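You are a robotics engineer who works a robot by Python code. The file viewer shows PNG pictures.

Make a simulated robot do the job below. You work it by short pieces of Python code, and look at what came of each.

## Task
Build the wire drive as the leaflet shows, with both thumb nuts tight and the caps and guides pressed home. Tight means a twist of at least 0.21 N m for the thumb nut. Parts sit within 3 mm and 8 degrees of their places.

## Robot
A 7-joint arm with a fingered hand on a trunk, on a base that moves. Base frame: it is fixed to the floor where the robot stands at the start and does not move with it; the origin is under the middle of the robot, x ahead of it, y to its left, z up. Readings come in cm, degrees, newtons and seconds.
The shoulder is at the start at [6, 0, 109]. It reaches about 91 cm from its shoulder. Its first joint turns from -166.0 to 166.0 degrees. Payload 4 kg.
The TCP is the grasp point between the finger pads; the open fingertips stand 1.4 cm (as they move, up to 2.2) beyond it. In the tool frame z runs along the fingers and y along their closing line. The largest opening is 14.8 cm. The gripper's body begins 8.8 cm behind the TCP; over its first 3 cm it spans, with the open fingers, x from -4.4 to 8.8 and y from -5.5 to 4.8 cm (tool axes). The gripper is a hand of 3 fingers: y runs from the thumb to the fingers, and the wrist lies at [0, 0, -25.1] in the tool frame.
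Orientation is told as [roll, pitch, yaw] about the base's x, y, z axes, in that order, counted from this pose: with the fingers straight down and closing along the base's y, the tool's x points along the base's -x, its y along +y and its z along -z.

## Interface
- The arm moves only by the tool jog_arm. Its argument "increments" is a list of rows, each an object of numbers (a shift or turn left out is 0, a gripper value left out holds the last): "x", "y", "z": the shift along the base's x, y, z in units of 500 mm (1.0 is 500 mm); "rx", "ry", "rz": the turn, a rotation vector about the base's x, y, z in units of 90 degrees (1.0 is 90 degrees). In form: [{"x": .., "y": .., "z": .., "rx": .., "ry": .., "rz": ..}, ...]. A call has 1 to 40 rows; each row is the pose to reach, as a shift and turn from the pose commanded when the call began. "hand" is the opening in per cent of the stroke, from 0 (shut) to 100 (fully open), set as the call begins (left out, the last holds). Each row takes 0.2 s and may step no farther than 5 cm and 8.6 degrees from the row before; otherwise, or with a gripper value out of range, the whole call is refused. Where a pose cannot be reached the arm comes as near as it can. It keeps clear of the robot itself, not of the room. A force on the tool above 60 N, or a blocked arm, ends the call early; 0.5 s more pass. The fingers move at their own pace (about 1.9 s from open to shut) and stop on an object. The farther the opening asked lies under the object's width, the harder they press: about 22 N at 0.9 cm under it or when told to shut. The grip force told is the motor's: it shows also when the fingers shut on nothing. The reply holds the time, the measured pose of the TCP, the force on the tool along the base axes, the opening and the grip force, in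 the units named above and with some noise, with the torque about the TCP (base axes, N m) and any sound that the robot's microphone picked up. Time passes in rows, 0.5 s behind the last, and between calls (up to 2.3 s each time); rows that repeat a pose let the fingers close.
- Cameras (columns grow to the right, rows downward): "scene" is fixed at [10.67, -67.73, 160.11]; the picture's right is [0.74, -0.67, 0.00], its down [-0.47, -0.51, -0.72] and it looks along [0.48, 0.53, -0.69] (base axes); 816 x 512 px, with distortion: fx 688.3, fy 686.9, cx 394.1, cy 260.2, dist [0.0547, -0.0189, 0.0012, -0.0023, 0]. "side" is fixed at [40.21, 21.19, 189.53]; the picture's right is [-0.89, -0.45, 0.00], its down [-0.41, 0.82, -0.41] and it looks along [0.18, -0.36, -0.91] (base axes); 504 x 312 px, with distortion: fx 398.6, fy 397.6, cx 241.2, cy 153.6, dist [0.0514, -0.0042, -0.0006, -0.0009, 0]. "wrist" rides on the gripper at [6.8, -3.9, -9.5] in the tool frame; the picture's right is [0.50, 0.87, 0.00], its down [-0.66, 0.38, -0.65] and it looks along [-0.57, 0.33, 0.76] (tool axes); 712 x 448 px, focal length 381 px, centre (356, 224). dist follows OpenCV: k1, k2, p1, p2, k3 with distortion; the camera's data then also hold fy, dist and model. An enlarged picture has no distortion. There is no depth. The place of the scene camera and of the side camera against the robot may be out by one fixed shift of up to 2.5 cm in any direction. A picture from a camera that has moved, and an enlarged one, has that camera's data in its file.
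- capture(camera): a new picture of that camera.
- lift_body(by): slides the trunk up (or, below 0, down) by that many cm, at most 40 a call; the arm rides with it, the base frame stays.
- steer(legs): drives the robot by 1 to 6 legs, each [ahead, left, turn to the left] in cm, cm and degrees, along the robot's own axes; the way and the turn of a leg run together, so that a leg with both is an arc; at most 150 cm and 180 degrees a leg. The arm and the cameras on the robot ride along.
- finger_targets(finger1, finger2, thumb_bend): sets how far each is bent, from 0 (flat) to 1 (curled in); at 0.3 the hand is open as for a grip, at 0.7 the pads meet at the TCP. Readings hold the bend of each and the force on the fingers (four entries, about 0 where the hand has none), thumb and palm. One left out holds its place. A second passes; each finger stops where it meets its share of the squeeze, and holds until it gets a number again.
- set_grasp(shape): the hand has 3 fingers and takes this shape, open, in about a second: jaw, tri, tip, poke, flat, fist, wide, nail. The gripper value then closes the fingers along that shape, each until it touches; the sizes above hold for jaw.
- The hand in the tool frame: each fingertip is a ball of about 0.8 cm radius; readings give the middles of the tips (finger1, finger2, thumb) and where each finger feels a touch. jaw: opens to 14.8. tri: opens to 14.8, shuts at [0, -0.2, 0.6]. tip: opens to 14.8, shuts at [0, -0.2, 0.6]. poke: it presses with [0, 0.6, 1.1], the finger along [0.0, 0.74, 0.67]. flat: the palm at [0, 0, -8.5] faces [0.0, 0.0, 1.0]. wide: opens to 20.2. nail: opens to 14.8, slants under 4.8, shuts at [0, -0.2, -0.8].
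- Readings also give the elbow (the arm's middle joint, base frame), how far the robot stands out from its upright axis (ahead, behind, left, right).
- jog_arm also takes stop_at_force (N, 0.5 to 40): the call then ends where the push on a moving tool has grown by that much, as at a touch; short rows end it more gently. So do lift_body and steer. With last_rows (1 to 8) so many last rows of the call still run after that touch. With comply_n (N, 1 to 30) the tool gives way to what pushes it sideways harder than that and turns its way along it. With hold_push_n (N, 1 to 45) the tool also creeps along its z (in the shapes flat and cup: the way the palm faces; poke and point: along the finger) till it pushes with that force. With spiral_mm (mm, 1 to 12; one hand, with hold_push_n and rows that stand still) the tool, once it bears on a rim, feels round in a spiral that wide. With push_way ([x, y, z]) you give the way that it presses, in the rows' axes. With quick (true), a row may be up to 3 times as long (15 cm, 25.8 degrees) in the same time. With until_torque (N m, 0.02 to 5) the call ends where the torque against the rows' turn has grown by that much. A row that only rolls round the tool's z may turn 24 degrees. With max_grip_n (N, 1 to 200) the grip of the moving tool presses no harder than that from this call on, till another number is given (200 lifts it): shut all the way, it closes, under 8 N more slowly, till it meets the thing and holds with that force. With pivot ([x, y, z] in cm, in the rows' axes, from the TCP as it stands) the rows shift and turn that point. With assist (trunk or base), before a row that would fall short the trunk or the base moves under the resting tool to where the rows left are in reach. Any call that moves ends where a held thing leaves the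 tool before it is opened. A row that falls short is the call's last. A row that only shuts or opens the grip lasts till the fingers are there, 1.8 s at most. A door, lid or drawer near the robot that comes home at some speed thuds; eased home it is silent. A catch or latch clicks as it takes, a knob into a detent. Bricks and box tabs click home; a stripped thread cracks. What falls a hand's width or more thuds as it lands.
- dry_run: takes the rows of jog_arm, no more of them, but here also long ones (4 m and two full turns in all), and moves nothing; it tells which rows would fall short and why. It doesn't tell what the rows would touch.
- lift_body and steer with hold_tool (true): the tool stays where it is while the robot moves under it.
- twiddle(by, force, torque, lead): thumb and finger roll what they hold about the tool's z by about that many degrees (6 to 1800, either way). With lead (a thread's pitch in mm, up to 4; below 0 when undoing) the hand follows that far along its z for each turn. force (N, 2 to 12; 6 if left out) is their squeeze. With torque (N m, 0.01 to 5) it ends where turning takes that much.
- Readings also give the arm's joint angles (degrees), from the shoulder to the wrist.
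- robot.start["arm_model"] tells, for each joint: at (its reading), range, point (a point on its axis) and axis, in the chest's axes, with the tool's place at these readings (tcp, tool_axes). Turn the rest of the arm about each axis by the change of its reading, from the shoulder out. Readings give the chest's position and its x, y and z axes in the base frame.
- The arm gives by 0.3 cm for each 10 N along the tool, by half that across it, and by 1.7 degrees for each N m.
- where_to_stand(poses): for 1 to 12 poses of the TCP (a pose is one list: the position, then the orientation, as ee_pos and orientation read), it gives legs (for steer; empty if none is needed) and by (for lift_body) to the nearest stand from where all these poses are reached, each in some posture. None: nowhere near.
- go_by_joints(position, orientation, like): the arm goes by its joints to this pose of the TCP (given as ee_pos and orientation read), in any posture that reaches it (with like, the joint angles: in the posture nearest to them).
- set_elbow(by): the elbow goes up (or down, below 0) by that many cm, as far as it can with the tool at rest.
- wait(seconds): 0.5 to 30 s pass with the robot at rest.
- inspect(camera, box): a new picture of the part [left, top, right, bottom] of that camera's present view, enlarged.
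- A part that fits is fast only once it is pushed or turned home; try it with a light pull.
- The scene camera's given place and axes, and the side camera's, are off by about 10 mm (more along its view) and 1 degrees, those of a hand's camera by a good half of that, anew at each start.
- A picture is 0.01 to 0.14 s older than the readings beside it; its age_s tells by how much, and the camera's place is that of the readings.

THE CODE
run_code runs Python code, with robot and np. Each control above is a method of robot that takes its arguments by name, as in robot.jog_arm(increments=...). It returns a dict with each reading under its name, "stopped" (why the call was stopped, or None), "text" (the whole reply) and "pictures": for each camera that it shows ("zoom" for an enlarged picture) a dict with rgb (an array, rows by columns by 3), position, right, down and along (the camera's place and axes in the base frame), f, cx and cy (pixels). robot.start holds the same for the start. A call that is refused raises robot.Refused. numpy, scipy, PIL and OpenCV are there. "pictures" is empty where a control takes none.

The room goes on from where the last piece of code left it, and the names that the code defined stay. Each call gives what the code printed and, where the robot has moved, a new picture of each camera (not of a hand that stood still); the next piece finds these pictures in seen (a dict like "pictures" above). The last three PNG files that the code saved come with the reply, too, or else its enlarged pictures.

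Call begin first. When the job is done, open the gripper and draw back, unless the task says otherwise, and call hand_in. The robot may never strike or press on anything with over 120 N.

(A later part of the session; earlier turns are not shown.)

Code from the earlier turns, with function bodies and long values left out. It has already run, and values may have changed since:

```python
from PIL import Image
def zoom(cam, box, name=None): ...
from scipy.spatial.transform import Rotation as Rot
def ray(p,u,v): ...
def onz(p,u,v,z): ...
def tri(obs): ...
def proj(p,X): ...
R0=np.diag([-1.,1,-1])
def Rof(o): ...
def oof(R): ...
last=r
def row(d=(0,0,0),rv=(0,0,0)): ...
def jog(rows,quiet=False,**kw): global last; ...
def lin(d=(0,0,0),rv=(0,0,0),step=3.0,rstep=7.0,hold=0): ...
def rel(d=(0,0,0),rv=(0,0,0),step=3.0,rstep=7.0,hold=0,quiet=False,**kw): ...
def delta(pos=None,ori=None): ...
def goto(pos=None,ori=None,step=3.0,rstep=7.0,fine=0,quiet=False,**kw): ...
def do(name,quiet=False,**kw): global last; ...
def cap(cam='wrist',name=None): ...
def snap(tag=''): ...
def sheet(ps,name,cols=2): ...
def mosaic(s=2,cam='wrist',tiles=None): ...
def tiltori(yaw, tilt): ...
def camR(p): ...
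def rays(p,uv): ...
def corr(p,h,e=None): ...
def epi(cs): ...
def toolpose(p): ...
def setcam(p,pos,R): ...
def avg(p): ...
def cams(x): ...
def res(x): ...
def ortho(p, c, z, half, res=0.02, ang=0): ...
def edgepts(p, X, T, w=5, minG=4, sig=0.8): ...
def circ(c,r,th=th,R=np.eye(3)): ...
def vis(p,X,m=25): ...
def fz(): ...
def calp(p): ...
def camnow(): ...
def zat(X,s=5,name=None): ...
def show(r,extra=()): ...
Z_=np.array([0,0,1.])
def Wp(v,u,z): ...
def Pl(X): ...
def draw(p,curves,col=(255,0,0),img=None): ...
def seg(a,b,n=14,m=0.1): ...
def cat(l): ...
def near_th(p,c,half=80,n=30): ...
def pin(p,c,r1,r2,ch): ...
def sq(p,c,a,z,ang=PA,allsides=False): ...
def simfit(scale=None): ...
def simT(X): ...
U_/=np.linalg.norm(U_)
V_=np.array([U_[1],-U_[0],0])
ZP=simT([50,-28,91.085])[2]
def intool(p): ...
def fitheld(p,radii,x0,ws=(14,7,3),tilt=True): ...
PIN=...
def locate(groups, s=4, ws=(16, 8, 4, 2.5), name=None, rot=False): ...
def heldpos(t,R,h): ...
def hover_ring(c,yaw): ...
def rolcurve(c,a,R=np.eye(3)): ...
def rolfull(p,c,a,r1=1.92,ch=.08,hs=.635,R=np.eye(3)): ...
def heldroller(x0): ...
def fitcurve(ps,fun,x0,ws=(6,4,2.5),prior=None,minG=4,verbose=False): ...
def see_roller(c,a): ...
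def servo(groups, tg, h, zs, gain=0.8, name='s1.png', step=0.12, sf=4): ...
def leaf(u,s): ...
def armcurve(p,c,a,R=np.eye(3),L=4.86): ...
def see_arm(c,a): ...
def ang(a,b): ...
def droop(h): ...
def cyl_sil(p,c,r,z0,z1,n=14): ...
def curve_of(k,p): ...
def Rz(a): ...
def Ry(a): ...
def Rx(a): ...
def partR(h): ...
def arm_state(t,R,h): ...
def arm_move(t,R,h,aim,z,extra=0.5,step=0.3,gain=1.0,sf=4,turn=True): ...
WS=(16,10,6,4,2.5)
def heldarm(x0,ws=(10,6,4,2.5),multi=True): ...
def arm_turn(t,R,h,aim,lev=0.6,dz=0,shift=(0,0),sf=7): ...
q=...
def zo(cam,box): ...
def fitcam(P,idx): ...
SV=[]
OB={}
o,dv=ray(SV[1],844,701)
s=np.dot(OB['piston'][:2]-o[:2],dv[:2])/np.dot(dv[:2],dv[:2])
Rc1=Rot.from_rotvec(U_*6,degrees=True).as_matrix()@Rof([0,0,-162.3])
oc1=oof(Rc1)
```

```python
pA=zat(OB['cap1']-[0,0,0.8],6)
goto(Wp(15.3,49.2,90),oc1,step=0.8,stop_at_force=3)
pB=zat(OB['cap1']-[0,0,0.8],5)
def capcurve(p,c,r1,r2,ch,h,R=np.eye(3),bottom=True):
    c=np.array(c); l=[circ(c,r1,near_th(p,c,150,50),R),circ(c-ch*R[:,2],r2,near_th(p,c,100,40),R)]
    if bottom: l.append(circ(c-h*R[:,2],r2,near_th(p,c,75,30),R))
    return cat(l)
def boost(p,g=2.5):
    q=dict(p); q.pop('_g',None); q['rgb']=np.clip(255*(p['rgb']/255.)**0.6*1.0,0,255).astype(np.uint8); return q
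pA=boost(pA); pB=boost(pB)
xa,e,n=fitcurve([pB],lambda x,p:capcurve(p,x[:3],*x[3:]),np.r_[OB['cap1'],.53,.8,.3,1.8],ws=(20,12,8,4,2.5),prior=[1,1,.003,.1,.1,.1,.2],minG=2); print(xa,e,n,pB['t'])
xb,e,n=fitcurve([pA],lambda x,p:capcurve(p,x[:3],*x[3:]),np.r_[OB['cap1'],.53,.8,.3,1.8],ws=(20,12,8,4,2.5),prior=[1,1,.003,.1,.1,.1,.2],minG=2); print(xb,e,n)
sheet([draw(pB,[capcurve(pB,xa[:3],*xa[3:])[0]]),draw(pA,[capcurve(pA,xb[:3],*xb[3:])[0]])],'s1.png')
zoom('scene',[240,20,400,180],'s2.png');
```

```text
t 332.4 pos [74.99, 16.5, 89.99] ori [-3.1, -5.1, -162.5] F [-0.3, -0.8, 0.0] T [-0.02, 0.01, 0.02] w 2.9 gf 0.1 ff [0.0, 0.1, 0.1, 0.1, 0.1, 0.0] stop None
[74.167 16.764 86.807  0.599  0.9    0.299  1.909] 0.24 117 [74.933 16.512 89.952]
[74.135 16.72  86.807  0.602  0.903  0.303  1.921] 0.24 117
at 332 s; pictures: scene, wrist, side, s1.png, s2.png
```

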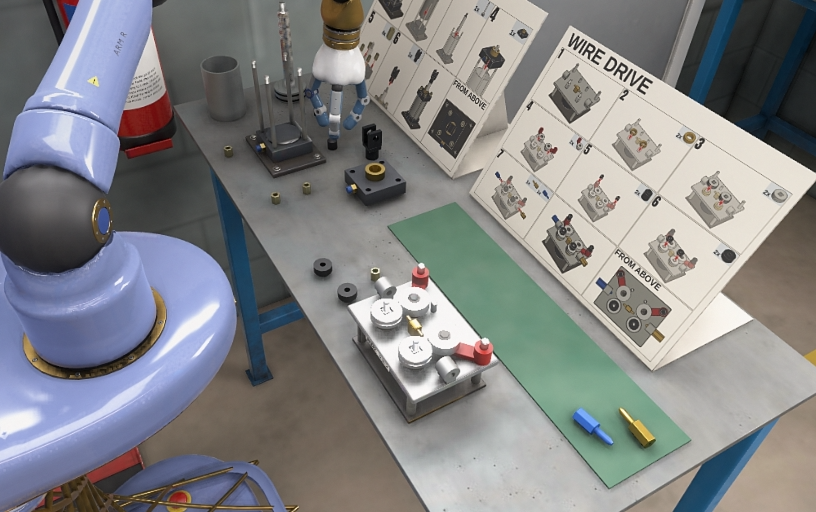

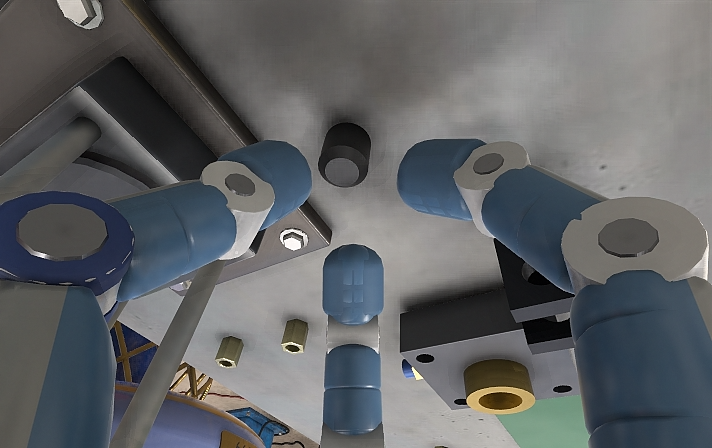

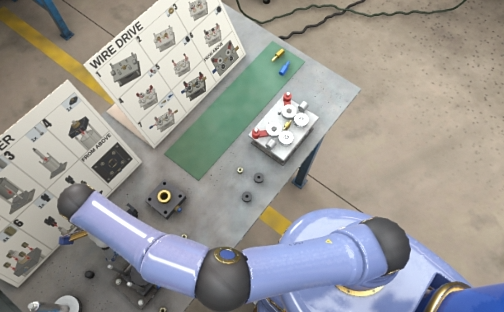

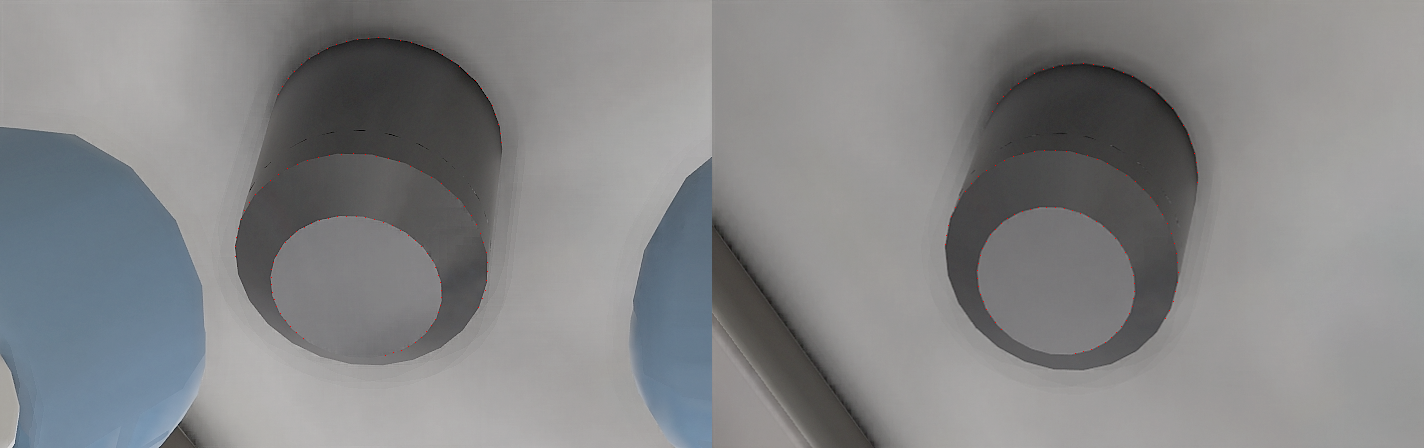

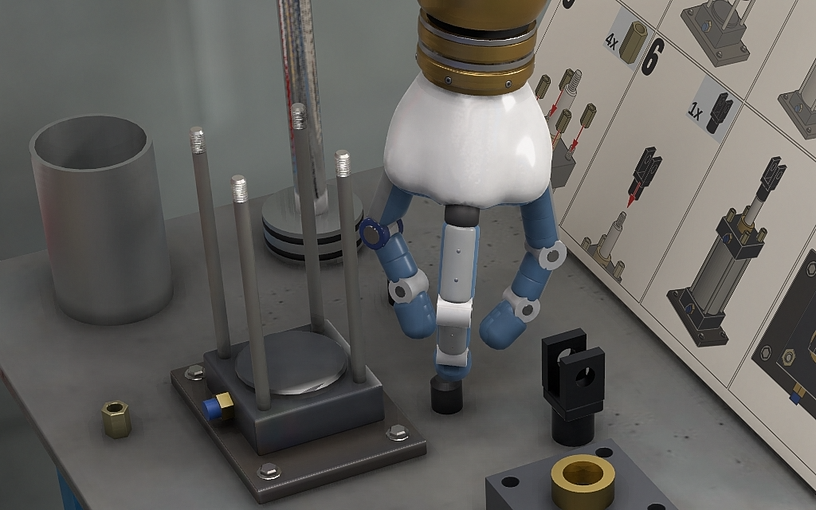

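```python
CAP=(.6,.9,.3,1.9)
def see_cap(c,s=4):
    p=boost(zat(np.array(c[:3])-[0,0,0.8],s))
    x,e,n=fitcurve([p],lambda x,p:capcurve(p,x[:3],*CAP),np.array(c[:3]),ws=(20,12,8,4,2.5),prior=[1,1,.1],minG=2); print('cap',x,e,n,p['t'])
    Image.fromarray(draw(p,[capcurve(p,x[:3],*CAP)[0]])).save('s1.png')
    return x,p
def grip_pt(x,R,below=0.62): return x-[0,0,below]-0.6*R[:,2]
d=grip_pt(xa[:3],Rc1)-pB['t']; rel(d+[0,0,0.9],step=0.4,hold=1,stop_at_force=3)
x,p=see_cap(xa); d=grip_pt(x,Rc1)-p['t']; print(d)
rel(d,step=0.15,hold=1,stop_at_force=3)
x,p=see_cap(xa); d=grip_pt(x,Rc1)-p['t']; print(d)
if np.linalg.norm(d[:2])>0.12: rel([0.7*d[0],0.7*d[1],0],step=0.1,hold=1,stop_at_force=3)
r=rel(hold=10,hand=0,max_grip_n=7); print(r['fingertips'])
r=rel(0.2*V_+[0,0,2],step=0.5,hold=1,stop_at_force=4)
def heldcap(x0):
    q=intool(boost(zat(np.array(last['ee_pos'])-[0,0,0.6],4.5)))
    f=lambda x,p:capcurve(p,x[:3],*CAP,R=Rot.from_rotvec([x[3],x[4],0],degrees=True).as_matrix())
    x,e,n=fitcurve([q],f,x0,ws=(24,14,8,4,2.5),prior=[1,1,1,8,8],minG=2); print('held',x,e,n)
    Image.fromarray(draw(q,[f(x,q)[0]])).save('s2.png'); return x
up=(Rof(last['orientation'])@R0).T@Z_; tv=np.degrees(np.cross(Z_,up))
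held=heldcap(np.r_[0.62*up-[0,0,0.6],tv[:2]]); print(tv)
```

```text
t 334.3 pos [74.3, 16.84, 87.73] ori [-3.1, -5.1, -162.5] F [0.2, 0.3, 0.3] T [-0.01, 0.02, -0.03] w 2.9 gf 0.0 ff [0.1, 0.0, 0.1, 0.0, 0.0, 0.0] stop None
cap [74.184 16.765 86.819] 0.26 117 [74.339 16.853 87.686]
[-0.093 -0.101 -0.89 ]
t 336.2 pos [74.03, 16.68, 86.8] ori [-3.1, -5.1, -162.5] F [0.0, 0.4, 0.1] T [0.0, -0.02, 0.01] w 2.9 gf 0.0 ff [0.1, 0.1, 0.0, 0.0, 0.0, 0.0] stop None
cap [74.167 16.814 86.805] 0.3 115 [74.118 16.654 86.74 ]
[0.111 0.147 0.041]
t 336.9 pos [74.3, 16.72, 86.8] ori [-3.1, -5.2, -162.4] F [-0.3, -0.3, -0.1] T [-0.01, 0.02, -0.02] w 2.9 gf 0.0 ff [0.4, 0.0, 0.1, 0.0, 0.0, 0.0] stop None
   >> touch: [[1.85, 1.21, 1.5], -, -]
t 340.1 pos [74.31, 16.72, 86.8] ori [-3.2, -5.0, -162.5] F [-0.01, 0.05, -0.01] T [0.03, 0.05, 0.0] w 1.53 gf 7.4 ff [5.8, 5.8, 0.1, 0.1, 6.0, 0.1] stop None
   >> touch: [[0.78, 0.35, 0.64], [-0.78, 0.4, 0.49], [-0.16, -0.94, 0.46]]
[[1.18, 0.68, 0.55], [-1.28, 0.77, 0.58], [-0.03, -1.58, 0.53]]
t 341.5 pos [74.46, 16.56, 88.79] ori [-3.2, -5.0, -162.5] F [0.5, -0.7, -0.3] T [0.02, 0.01, 0.04] w 1.53 gf 6.9 ff [5.9, 5.8, 0.0, 0.0, 6.0, 0.0] stop None
   >> touch: [[0.75, 0.33, 0.55], [-0.8, 0.35, 0.47], [-0.1, -0.88, 0.43]]
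held [ 0.104 -0.022  0.205  0.937  2.574] 0.24 102
[ 3.186  4.994 -0.   ]
at 342 s; pictures: scene, wrist, side, s1.png, s2.png
```

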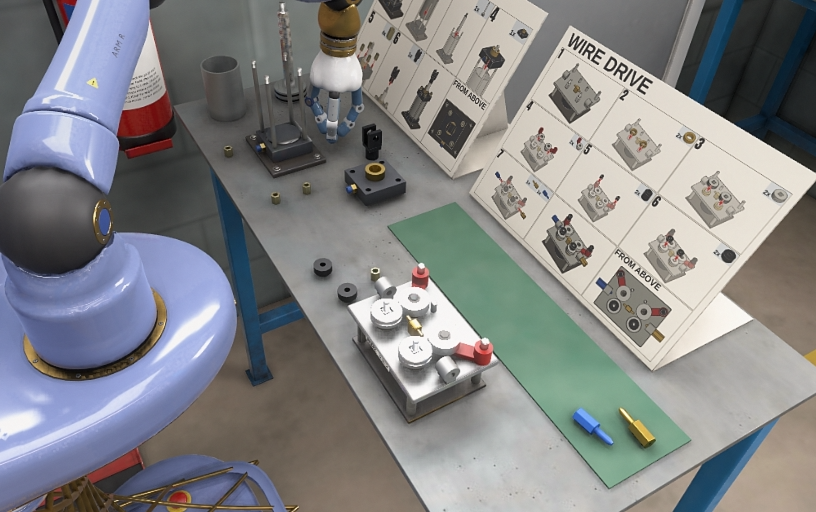

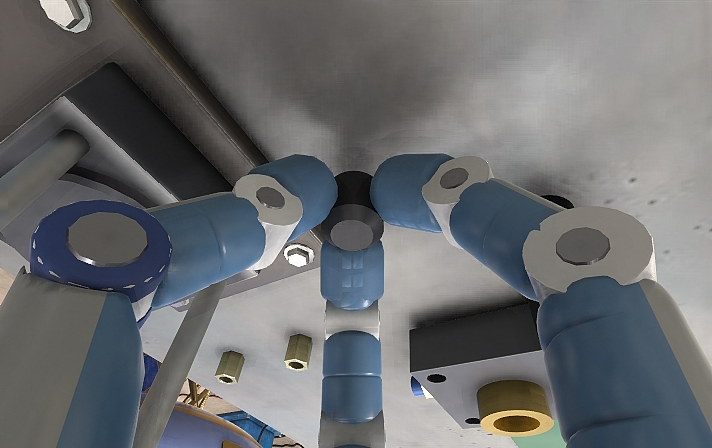

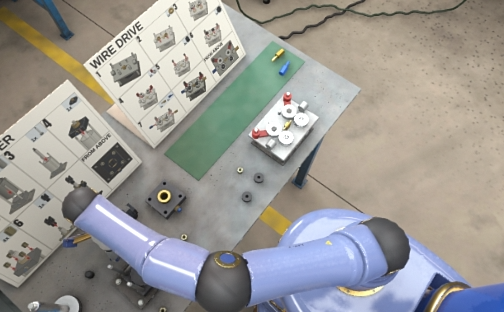

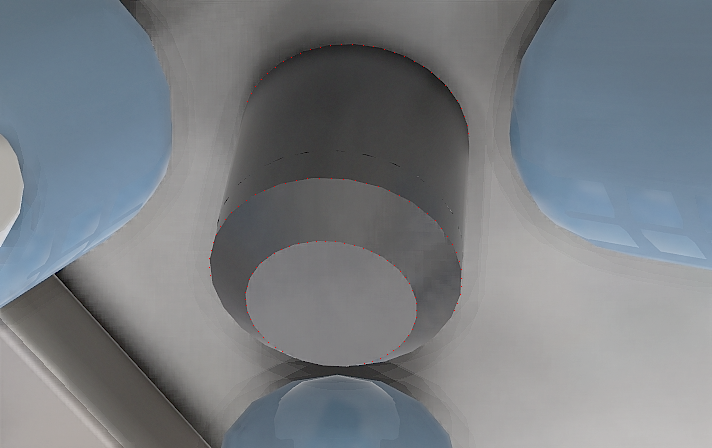

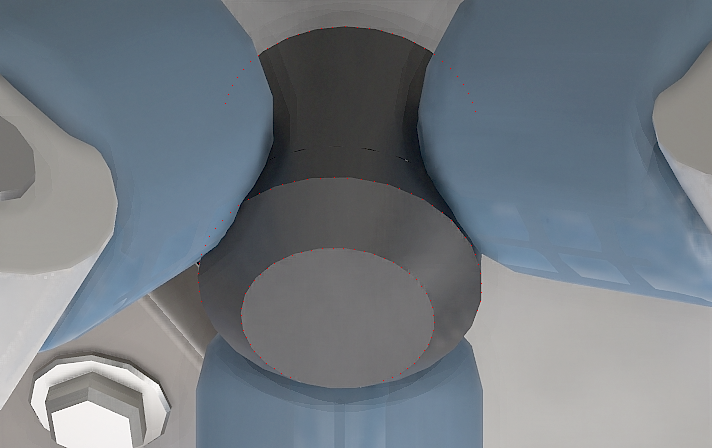

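```python
# wheel and hub places from the last overview, with the picture tied to the shaft and post tips
qq=dict(q); cur=cat([curve_of(k,qq) for k in ['shL','shR','poL','poR']])
xo,e,n=fitcurve([qq],lambda x,p:(cur[0]+x,cur[1]),np.zeros(3),ws=(6,4,2.5),prior=[.1,.1,.1]); print(xo,e,n)
qq=setcam(qq,qq['position']-xo,camR(qq)); WH={}
for k,c,r_ in [('whL',Wp(4.1,3.5,ZP+2.2),2.0),('whR',Wp(4.1,-3.5,ZP+2.2),2.0),('hbL',Wp(7.25,7.2,ZP+2.2),1.1),('hbR',Wp(7.25,-7.2,ZP+2.2),1.1)]:
    x,e,n=fitcurve([qq],lambda x,p:circ(x,r_),c,ws=(6,4,2.5),prior=[1,1,.005]); WH[k]=(x,r_); print(k,Pl(x),e,n)
_cf3=curve_of
def curve_of(k,p):
    if k in WH: return circ(WH[k][0],WH[k][1],near_th(p,WH[k][0],180 if k[0]=='w' else 100,70))
    return _cf3(k,p)
rel(1.8*V_+[0,0,17],step=1.5,stop_at_force=5)
tg=PIN['poR'][0]
def capR(h): return Rot.from_rotvec([h[3],h[4],0],degrees=True).as_matrix()
def cap_ori(h,yaw): return oof(Rz(yaw)@capR(h).T@R0)
goto(Wp(12,20,106),[0,0,-130],quiet=True)
goto([tg[0],tg[1],101],cap_ori(held,-92),quiet=True)
goto([tg[0],tg[1],98],cap_ori(held,-92),step=0.6,stop_at_force=3); print(last['joint angles'])
held=heldcap(held)
def cap_state(t,R,h):
    Rp=R@R0@capR(h); top=heldpos(t,R,h); bot=top-1.9*Rp[:,2]
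    print('   mouth off',(tg-bot)[:2],'z',round(bot[2],2),'| tilt',np.degrees(Rp[:2,2])); return Rp,bot
t,R=locate([['poR','hbR'],['whR']],ws=WS,name='s1.png',s=3.3)
_=cap_state(t,R,held)
```

```text
[0.02  0.045 0.036] 0.24 271
whL [ 4.031  3.511 93.315] 0.23 70
whR [ 4.08  -3.471 93.315] 0.03 72
hbL [ 7.23   7.178 93.316] 0.23 66
hbR [ 7.249 -7.157 93.315] 0.25 66
t 348.7 pos [76.22, 16.56, 105.7] ori [-3.2, -5.0, -162.5] F [-0.3, -0.1, -0.5] T [0.02, -0.02, 0.0] w 1.53 gf 7.1 ff [5.7, 5.7, 0.0, 0.1, 6.0, 0.1] stop None
   >> touch: [[0.79, 0.38, 0.55], [-0.77, 0.38, 0.48], [0.01, -0.93, 0.42]]
t 355.7 pos [55.03, -36.84, 98.03] ori [-0.9, -2.5, -91.7] F [0.2, -0.7, -0.6] T [-0.01, 0.0, 0.0] w 1.54 gf 6.6 ff [5.8, 5.4, 0.1, 0.0, 5.9, 0.0] stop None
   >> touch: [[0.79, 0.38, 0.57], [-0.85, 0.52, 0.34], [-0.04, -0.86, 0.47]]
[-4.3, 33.3, -50.7, 99.9, 27.0, 59.0, -65.5]
held [ 0.053 -0.016  0.259  1.34   0.784] 0.23 101
plate offset [ 0.022 -0.058  0.013] res 0.27 166 of 210 true tcp [ 54.925 -36.826  98.077]
   mouth off [0.077 0.108] z 96.44 | tilt [-0.37   1.667]
at 356 s; pictures: scene, wrist, side, s2.png, s1.png
```

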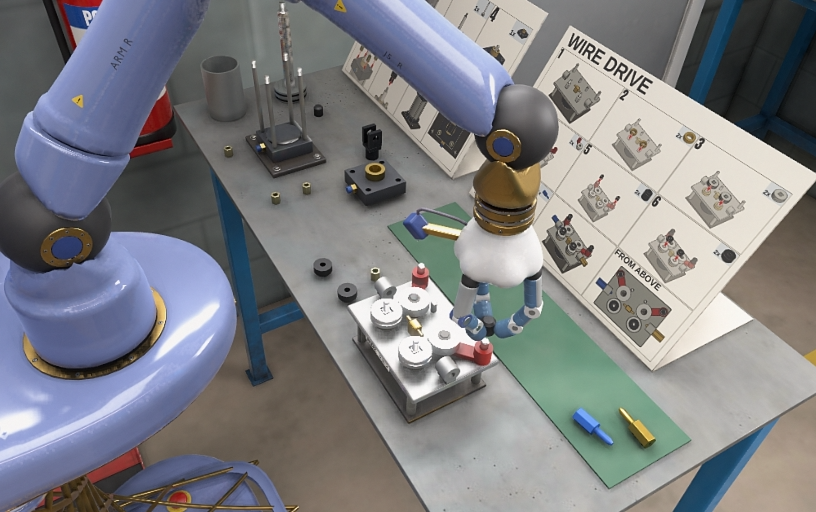

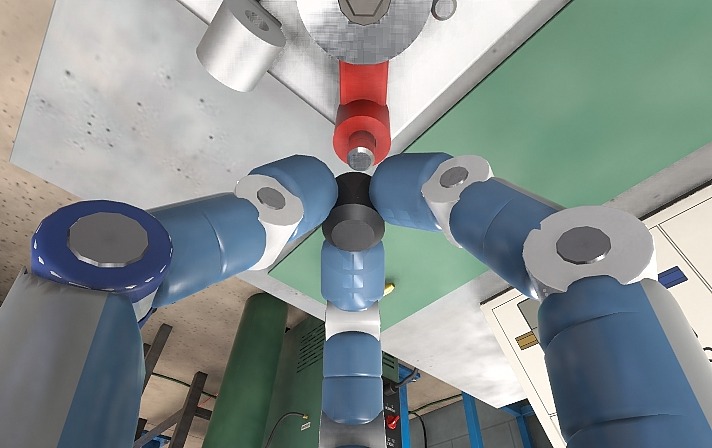

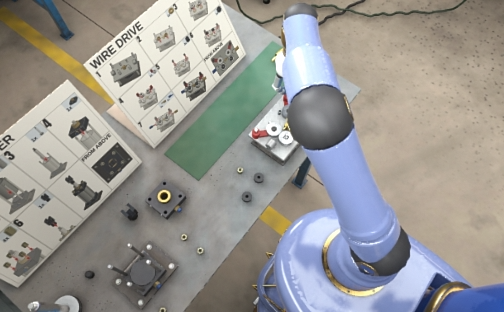

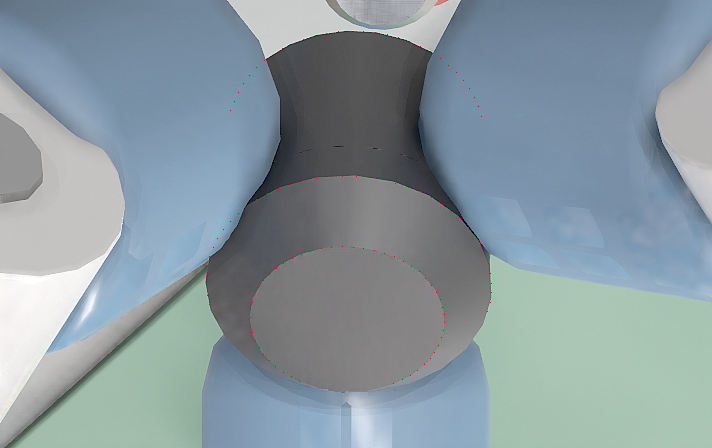

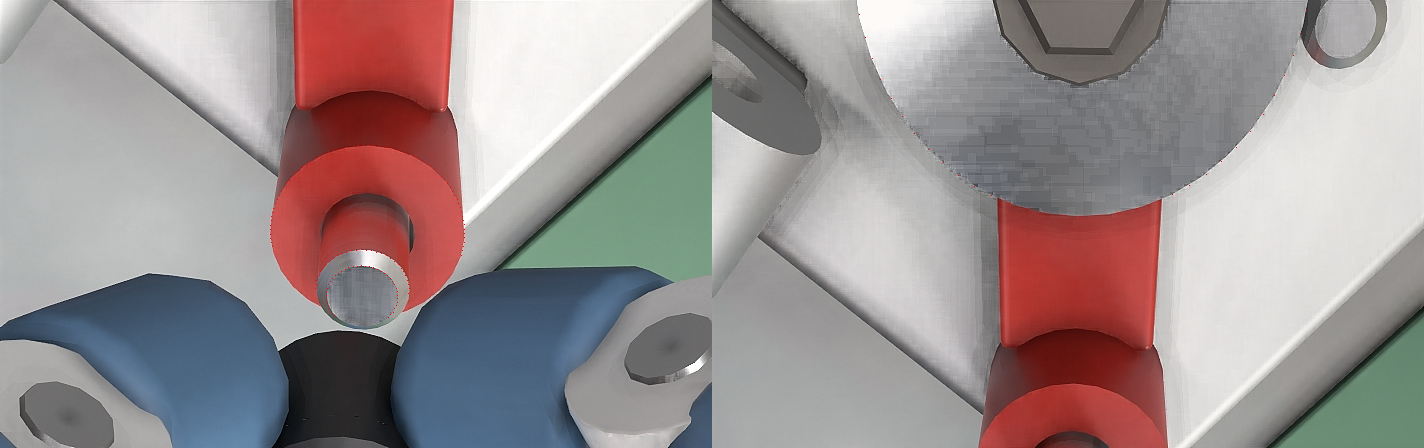

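```python
def cap_move(t,R,h,z,step=0.15,gain=0.8,sf=4,turn=False):
    Rp,bot=cap_state(t,R,h)
    rv=np.cross(Rp[:,2],Z_) if turn else np.zeros(3); dR=Rot.from_rotvec(rv).as_matrix()
    nb=t+dR@(bot-t); d=np.r_[gain*(tg-nb)[:2],z-nb[2]]
    return rel(d,np.degrees(rv),step=step,rstep=2,hold=1,stop_at_force=sf)
G=[['hbR'],['whR']]
cap_move(t,R,held,95.4,step=0.25,turn=True)
held=heldcap(held); t,R=locate(G,ws=WS,s=3.3)
cap_move(t,R,held,95.0,step=0.1)
t,R=locate(G,ws=WS,s=3.3)
cap_move(t,R,held,94.7,step=0.1,gain=0.6)
held=heldcap(held); t,R=locate(G,ws=WS,s=3.3,name='s1.png'); _=cap_state(t,R,held)
```

```text
mouth off [0.077 0.108] z 96.44 | tilt [-0.37   1.667]
t 357.4 pos [54.99, -36.83, 96.96] ori [-1.0, -1.0, -91.7] F [0.6, -0.4, -0.1] T [0.0, 0.0, 0.03] w 1.32 gf 7.4 ff [6.0, 5.3, 0.0, 0.1, 6.1, 0.0] stop None
   >> touch: [[0.87, 0.43, 0.59], [-0.78, 0.5, 0.5], [0.06, -0.74, 0.43]]
held [ 0.063  0.073  0.207 -0.087  1.345] 0.25 98
plate offset [0.03  0.03  0.022] res 0.26 95 of 140 true tcp [ 54.985 -36.814  96.98 ]
   mouth off [-0.024  0.049] z 95.29 | tilt [ 1.02  -0.363]
t 358.3 pos [54.95, -36.7, 96.57] ori [-1.0, -1.0, -91.7] F [0.1, -1.0, 0.2] T [0.01, 0.01, 0.0] w 1.31 gf 7.1 ff [5.8, 5.3, 0.1, 0.0, 6.1, 0.0] stop None
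   >> touch: [[0.81, 0.44, 0.61], [-0.8, 0.5, 0.52], [0.0, -0.87, 0.48]]
plate offset [-0.052  0.017 -0.033] res 0.28 85 of 140 true tcp [ 54.925 -36.733  96.682]
   mouth off [ 0.036 -0.034] z 94.99 | tilt [ 1.036 -0.406]
t 359.5 pos [55.03, -36.75, 96.34] ori [-1.0, -1.0, -91.7] F [-0.1, 0.2, 0.0] T [0.01, 0.02, -0.02] w 1.32 gf 7.0 ff [5.9, 6.0, 0.1, 0.1, 6.2, 0.0] stop None
   >> touch: [[0.81, 0.36, 0.66], [-0.8, 0.44, 0.52], [0.02, -0.77, 0.49]]
held [0.044 0.065 0.209 0.253 0.827] 0.24 102
plate offset [ 0.058 -0.038  0.046] res 0.26 79 of 140 true tcp [ 54.946 -36.725  96.337]
   mouth off [ 0.013 -0.044] z 94.65 | tilt [0.757 0.131]
at 360 s; pictures: scene, wrist, side, s2.png, s1.png
```

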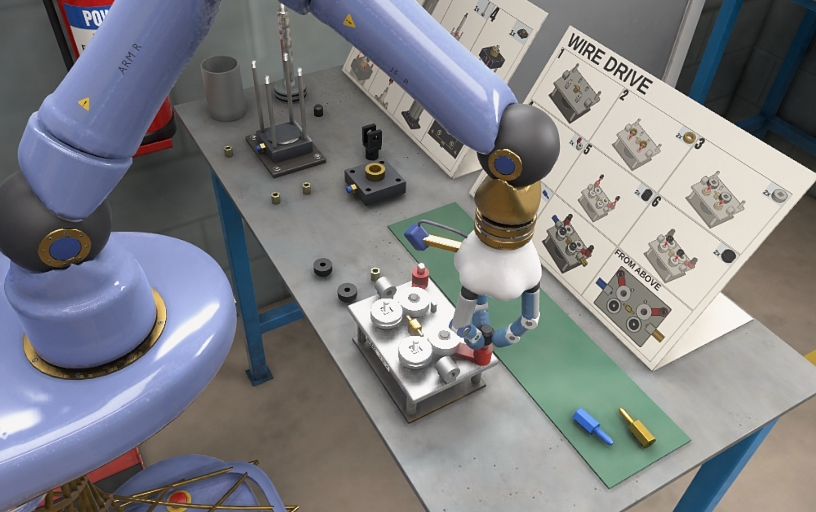

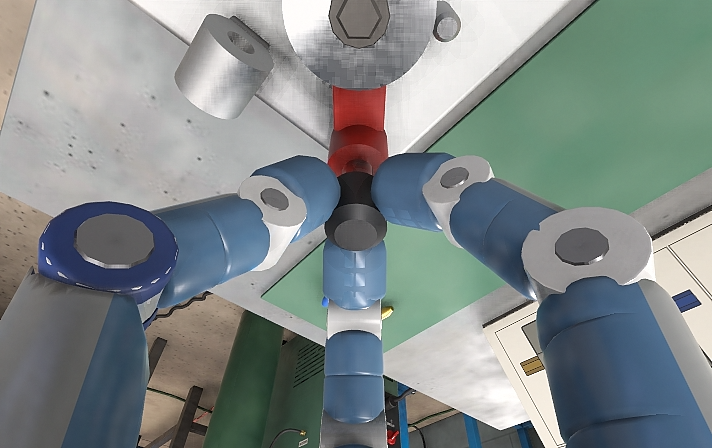

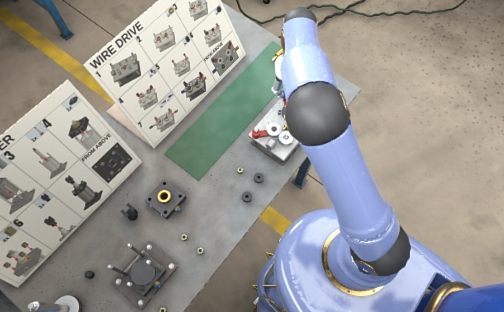

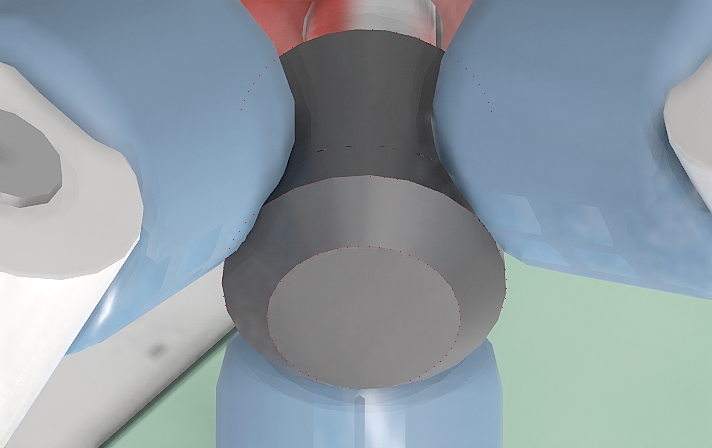

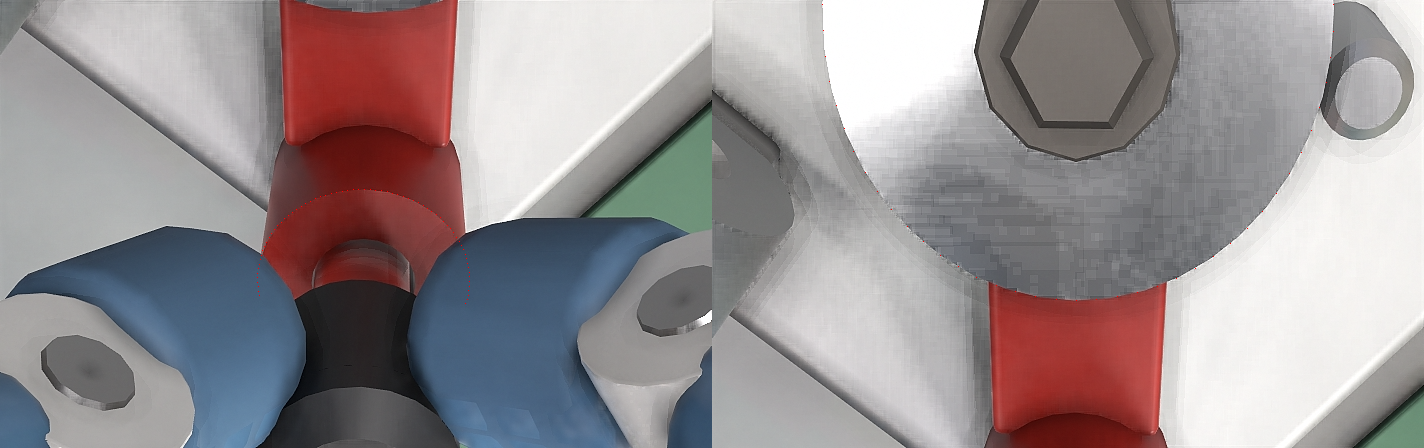

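```python
rel([0,-0.02,-1.6],step=0.08,stop_at_force=6)
held=heldcap(held); t,R=locate(G,ws=WS,s=3.3,name='s1.png'); _=cap_state(t,R,held)
```

```text
t 364.0 pos [54.89, -36.73, 95.04] ori [-1.0, -1.0, -91.7] F [0.5, -0.1, 2.6] T [0.01, -0.02, 0.01] w 1.35 gf 6.6 ff [6.8, 5.8, 0.0, 0.1, 5.5, 0.0] stop None
   >> touch: [[0.79, 0.49, 0.63], [-0.69, 0.5, 0.48], [-0.06, -0.83, 0.53]]
held [0.054 0.053 0.255 0.846 1.221] 0.22 96
plate offset [-0.083  0.039  0.068] res 0.27 48 of 140 true tcp [ 55.    -36.82   94.934]
   mouth off [-0.05   0.049] z 93.29 | tilt [ 0.133 -0.195]
at 364 s; pictures: scene, wrist, side, s2.png, s1.png
```

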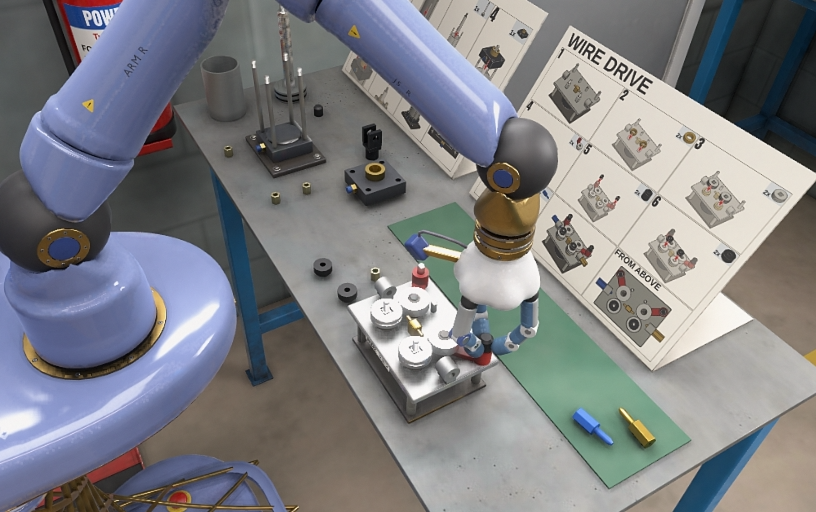

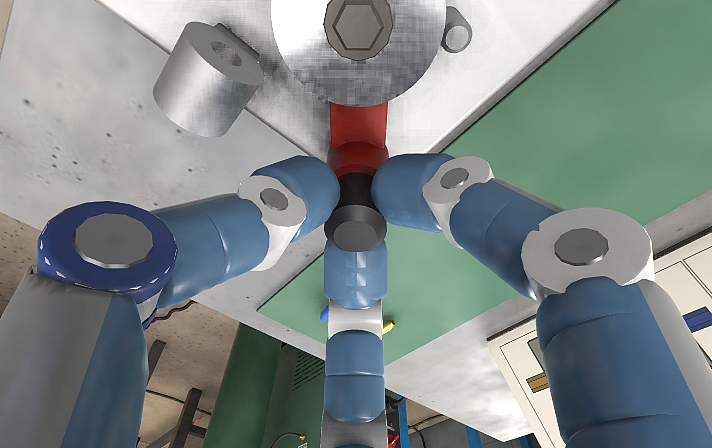

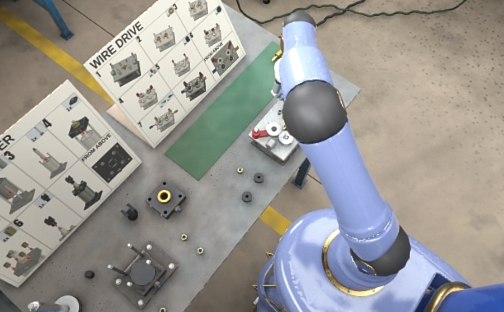

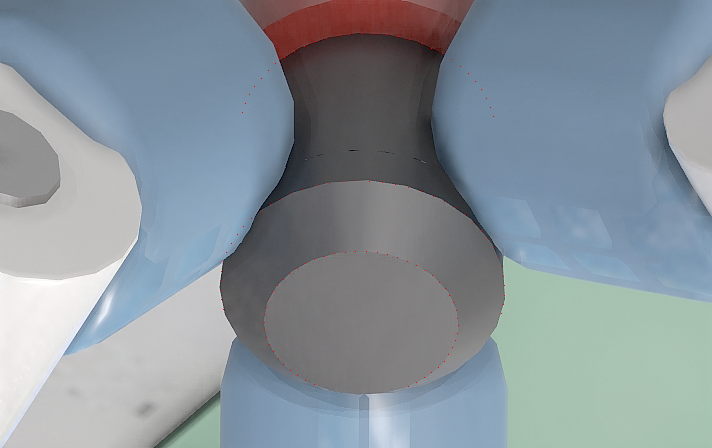

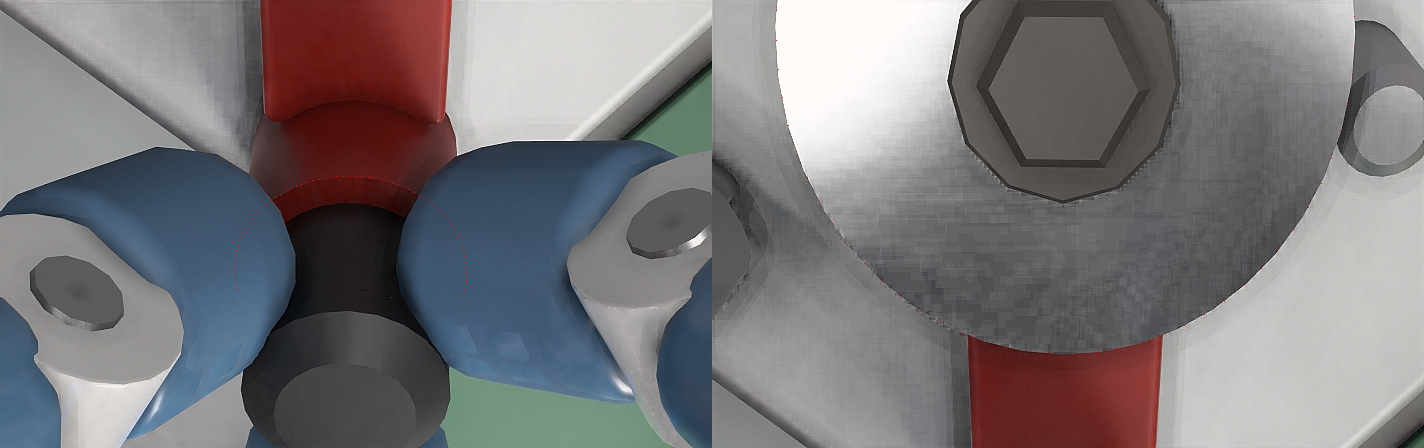

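```python
rel(hold=5,hand=19)
rel([0,0,3.0],step=0.5,stop_at_force=4,quiet=True)
def cap_height(k):
    c=PIN[k][0].copy(); c[2]=ZP+2.2+1.9
    p=boost(zat(c-[0,0,1.3],3.6)); hb=WH['hb'+k[2]][0]
    xo,e1,n1=fitcurve([p],lambda x,p:cat([circ(hb+x,1.1,near_th(p,hb,100,60))]),np.zeros(3),ws=(14,8,4,2.5),prior=[.3,.3,.01],minG=2)
    x,e,n=fitcurve([p],lambda x,p:capcurve(p,x[:3],*CAP),c+xo,ws=(20,12,8,4,2.5),prior=[.05,.05,.3],minG=2)
    print('cap top',Pl(x-xo),'gap to hub',round(x[2]-1.9-(hb+xo)[2],3),e1,e)
    return draw(p,[capcurve(p,x,*CAP)[0],circ(hb+xo,1.1)[0]],(0,255,0)),x-p['t']
im1,d=cap_height('poR')
rel(hold=10,hand=0,max_grip_n=25); print(last['fingertips'])
goto(ori=[0,0,-92],quiet=True)
t,R=locate(G,ws=WS,s=3.3); d=tg-t; print(d)
rel([d[0],d[1],97.1-t[2]],step=0.15,hold=1,stop_at_force=3)
def press(F,dirv=-Z_,maxd=2.0,step=0.08):
    r=rel(np.array(dirv)*maxd,step=step,stop_at_force=F); return r
r=press(5,maxd=1.0)
r=press(10,maxd=1.0); r=press(10,maxd=1.0)
Image.fromarray(im1).save('s1.png')
```

```text
t 366.1 pos [54.82, -36.86, 94.91] ori [-1.0, -1.0, -91.7] F [0.11, -0.05, 0.69] T [-0.01, 0.02, 0.01] w 2.77 gf 0.1 ff [0.1, 0.0, 0.0, 0.1, 0.0, 0.0] stop None
   >> heard: snap
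cap top [ 7.263 -7.237 95.238] gap to hub 0.023 0.25 0.22
t 370.9 pos [54.93, -36.77, 97.78] ori [-1.0, -1.0, -91.8] F [0.09, 0.01, -0.05] T [-0.01, 0.01, 0.0] w 0.01 gf 22.1 ff [0.1, 0.1, 0.0, 0.1, 0.0, 0.0] stop None
[[0.51, 0.43, 0.58], [-0.5, 0.32, 0.56], [0.02, -0.49, 0.54]]
plate offset [ 0.02   0.035 -0.022] res 0.26 101 of 140 true tcp [ 54.955 -36.815  97.863]
[ 0.047  0.    -3.333]
t 373.0 pos [55.06, -36.78, 97.01] ori [0.0, 0.1, -91.9] F [0.5, 0.1, 0.5] T [0.0, -0.01, 0.01] w 0.01 gf 22.1 ff [0.0, 0.0, 0.0, 0.0, 0.0, 0.0] stop None
t 375.1 pos [55.09, -36.74, 96.76] ori [0.1, 0.1, -91.9] F [0.5, -0.2, 1.5] T [0.01, 0.01, 0.0] w 0.01 gf 22.1 ff [0.0, 0.1, 0.0, 0.2, 0.0, 0.1] stop stopped in row 8: the force on the tool changed by as much as was asked; the commanded pose now lies on the row's line, as far along as the tool got
   >> stopped in row 8: the force on the tool changed by as much as was asked; the commanded pose now lies on the row's line, as far along as the tool got
t 376.9 pos [55.12, -36.76, 96.76] ori [0.1, 0.1, -91.9] F [0.5, 0.4, 0.7] T [-0.02, 0.0, 0.0] w 0.01 gf 21.7 ff [0.0, 0.0, 0.0, 0.0, 0.1, 0.1] stop stopped in row 7: the force on the tool changed by as much as was asked; the commanded pose now lies on the row's line, as far along as the tool got
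   >> stopped in row 7: the force on the tool changed by as much as was asked; the commanded pose now lies on the row's line, as far along as the tool got
t 378.6 pos [55.11, -36.76, 96.78] ori [0.1, 0.1, -91.9] F [0.3, 0.5, 2.8] T [-0.04, -0.03, 0.02] w 0.01 gf 11.5 ff [0.0, 0.0, 0.1, 0.0, 0.1, 0.0] stop stopped in row 6: the force on the tool changed by as much as was asked; the commanded pose now lies on the row's line, as far along as the tool got
   >> stopped in row 6: the force on the tool changed by as much as was asked; the commanded pose now lies on the row's line, as far along as the tool got
at 379 s; pictures: scene, wrist, side, s1.png
```

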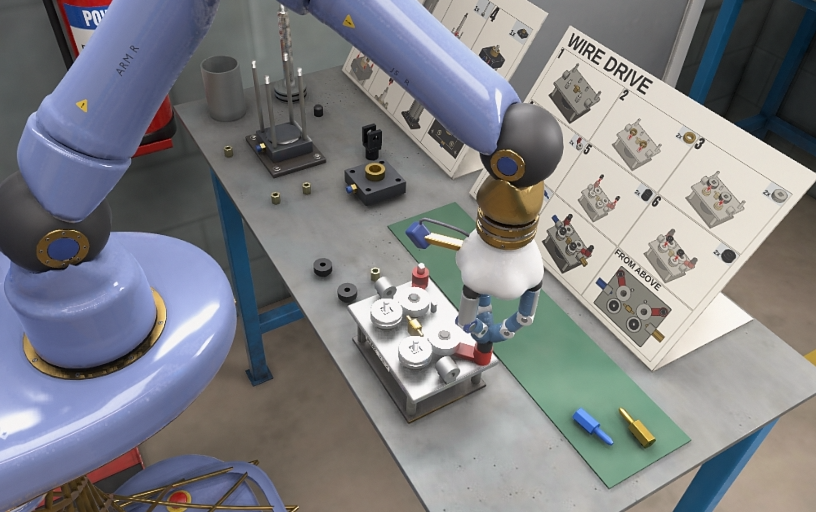

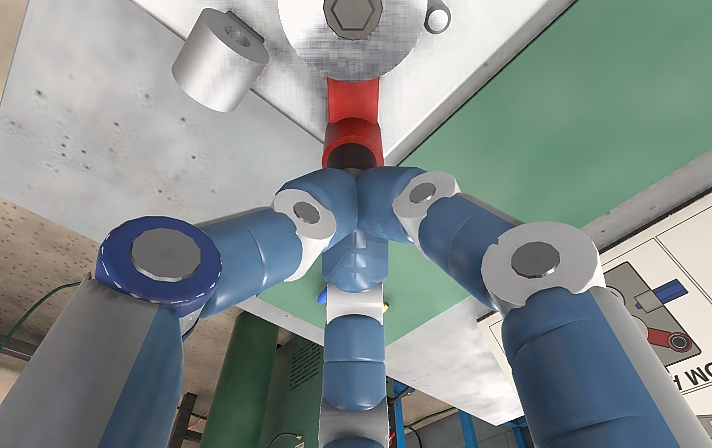

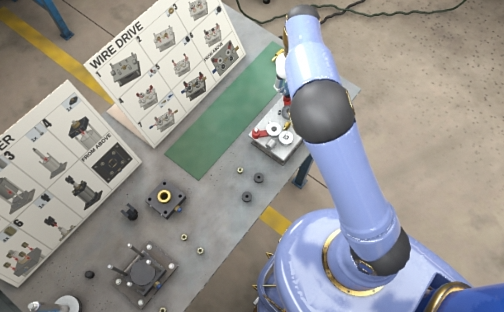

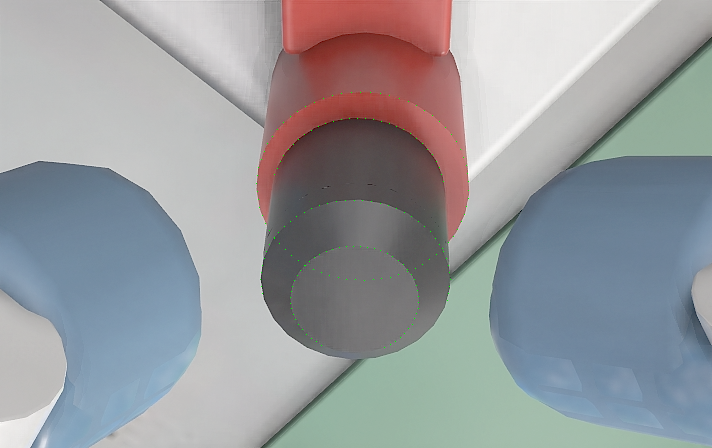

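```python
r=rel(hold=10,hold_push_n=16)
rel([0,0,1.8],step=0.5,hold=3,hand=20,quiet=True)
im1,d=cap_height('poR'); Image.fromarray(im1).save('s3.png')
rel([0,0,8],quiet=True)
goto(Wp(14,30,108),[0,0,-60],quiet=True)
for yaw in (-12.3-30,-162.3,-102.3,17.7):
    d,rv=delta([OB['cap2'][0],OB['cap2'][1],106],[0,0,yaw])
    print(yaw,robot.dry_run(increments=[row(d,rv),row(d+[0,0,-19.3],rv)])['text'])
```

```text
t 380.9 pos [55.14, -36.77, 96.71] ori [0.2, 0.0, -91.8] F [0.97, 0.84, 14.47] T [-0.04, -0.02, 0.02] w 0.01 gf 4.9 ff [0.0, 21.7, 0.0, 0.0, 0.0, 0.1] stop None
   >> touch: [-, [-0.33, 0.12, 1.06], -]
cap top [ 7.276 -7.255 95.186] gap to hub -0.03 0.26 0.25
-42.3 would fall short: row 1 (row 1: the arm is stretched; short by 2.1 cm and 1.0 degrees; another posture of the arm reaches the last pose; with assist the robot looks for a place from which the rows are in reach)
fingertips at the last pose, as now bent (base frame): [[78.3, 29.8, 86.2], [81.2, 27.1, 86.2], [77.4, 25.9, 86.2]]
-162.3 would fall short: row 1 (row 1: the arm is stretched; short by 1.8 cm and 6.0 degrees; another posture of the arm reaches the last pose; with assist the robot looks for a place from which the rows are in reach)
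fingertips at the last pose, as now bent (base frame): [[81.2, 27.0, 86.2], [77.4, 25.8, 86.2], [78.3, 29.8, 86.2]]
-102.3 would fall short: row 1 (row 1: the arm is stretched; short by 2.0 cm and 3.0 degrees; another posture of the arm reaches the last pose; with assist the robot looks for a place from which the rows are in reach)
fingertips at the last pose, as now bent (base frame): [[80.6, 29.3, 86.2], [79.7, 25.4, 86.2], [76.7, 28.1, 86.2]]
17.7 would fall short: row 1 (row 1: the arm is stretched; short by 2.0 cm and 5.0 degrees; another posture of the arm reaches the last pose; with assist the robot looks for a place from which the rows are in reach)
fingertips at the last pose, as now bent (base frame): [[76.7, 28.1, 86.2], [80.5, 29.3, 86.2], [79.7, 25.4, 86.2]]
at 387 s; pictures: scene, wrist, side, s3.png
```

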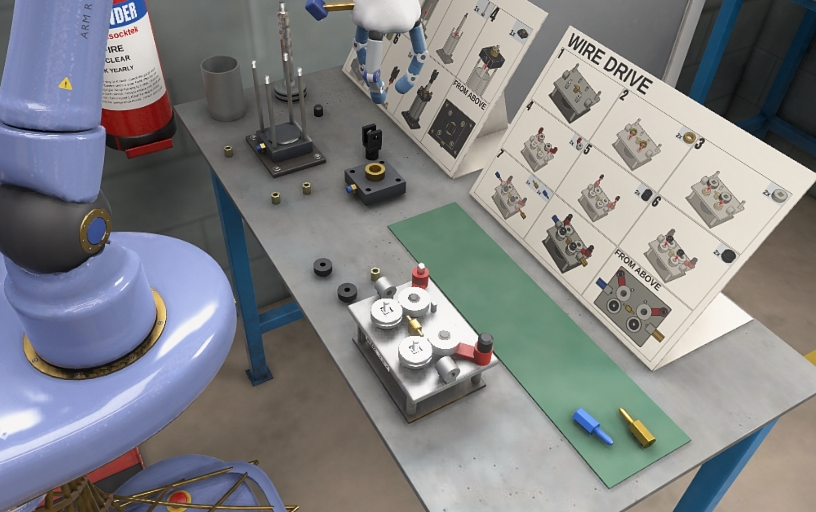

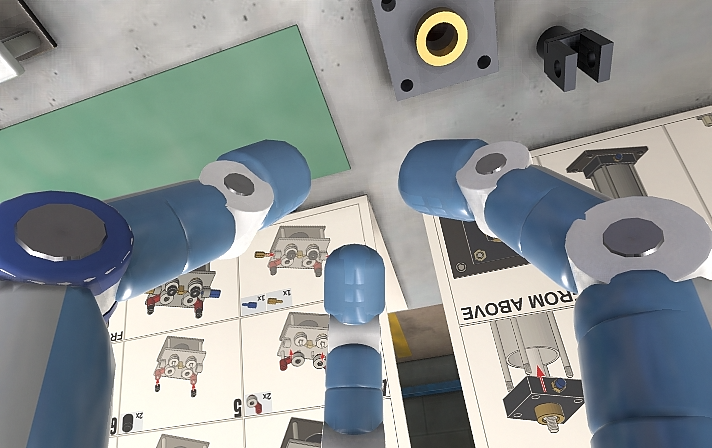

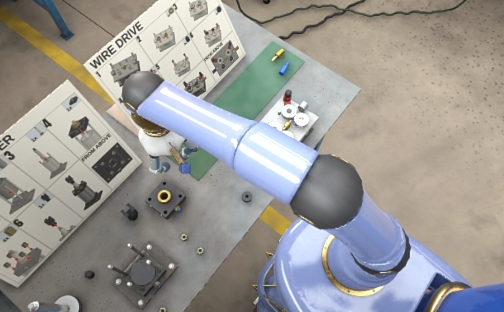

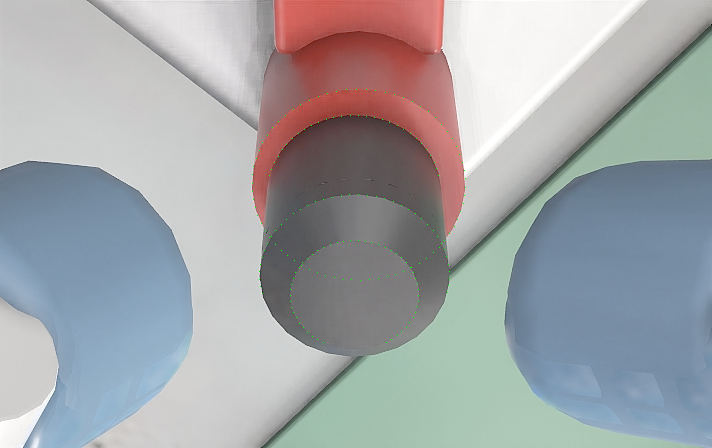

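```python
r=do('steer',legs=[[2,1.5,0]]); print(Pl(np.r_[r['robot x, y, heading'][:2],0]))
r=do('lift_body',by=3); print(r['chest position'])
goto(Wp(16,33,106),[0,0,-140],quiet=True)
goto(Wp(18.5,38,100),[0,0,-222.3]); print(last['joint angles'],last['elbow'])
d,rv=delta(Wp(18.3,59,95),[0,0,-222.3]); d2,_=delta(np.r_[OB['cap2'][:2],86.7])
print(robot.dry_run(increments=[row(d,rv),row(d2,rv)])['text'])
goto(Wp(18.5,52,96),[0,0,-222.3],step=1.5,stop_at_force=3); print(last['joint angles'],last['elbow'])
zoom('scene',[240,0,420,180],'s1.png');
```

```text
t 387.8 pos [71.78, -1.23, 107.92] ori [-0.2, -0.1, -60.1] F [0.2, -0.2, 0.4] T [0.03, -0.05, -0.01] w 3.01 gf 0.1 ff [0.0, 0.0, 0.0, 0.1, 0.1, 0.0] stop None
[-35.449  20.21    0.   ]
t 388.7 pos [71.75, -1.15, 110.83] ori [-0.2, -0.1, -60.1] F [0.5, 0.1, -0.5] T [0.0, 0.03, 0.0] w 3.01 gf 0.0 ff [0.0, 0.0, 0.1, 0.0, 0.0, 0.0] stop None
[19.25, -0.93, 112.01]
t 394.4 pos [75.56, 4.92, 100.1] ori [0.2, -0.4, 137.7] F [0.4, -1.1, 0.4] T [0.01, 0.01, -0.02] w 3.01 gf 0.0 ff [0.0, 0.0, 0.1, 0.1, 0.0, 0.1] stop None
[-58.8, 49.6, -63.7, 87.5, 45.9, 72.4, 108.9] [45.89, 15.36, 132.88]
every row is in reach
fingertips at the last pose, as now bent (base frame): [[79.8, 25.2, 86.0], [76.8, 27.9, 86.0], [80.7, 29.2, 86.0]]
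t 400.8 pos [78.41, 18.71, 95.86] ori [0.1, 0.3, 137.8] F [-0.1, -0.6, 0.1] T [0.0, 0.0, -0.01] w 3.01 gf 0.1 ff [0.0, 0.0, 0.1, 0.0, 0.0, 0.0] stop None
[-63.1, 60.8, -59.7, 70.9, 51.0, 75.1, 125.9] [46.7, 19.36, 127.05]
at 401 s; pictures: scene, wrist, side, s1.png
```

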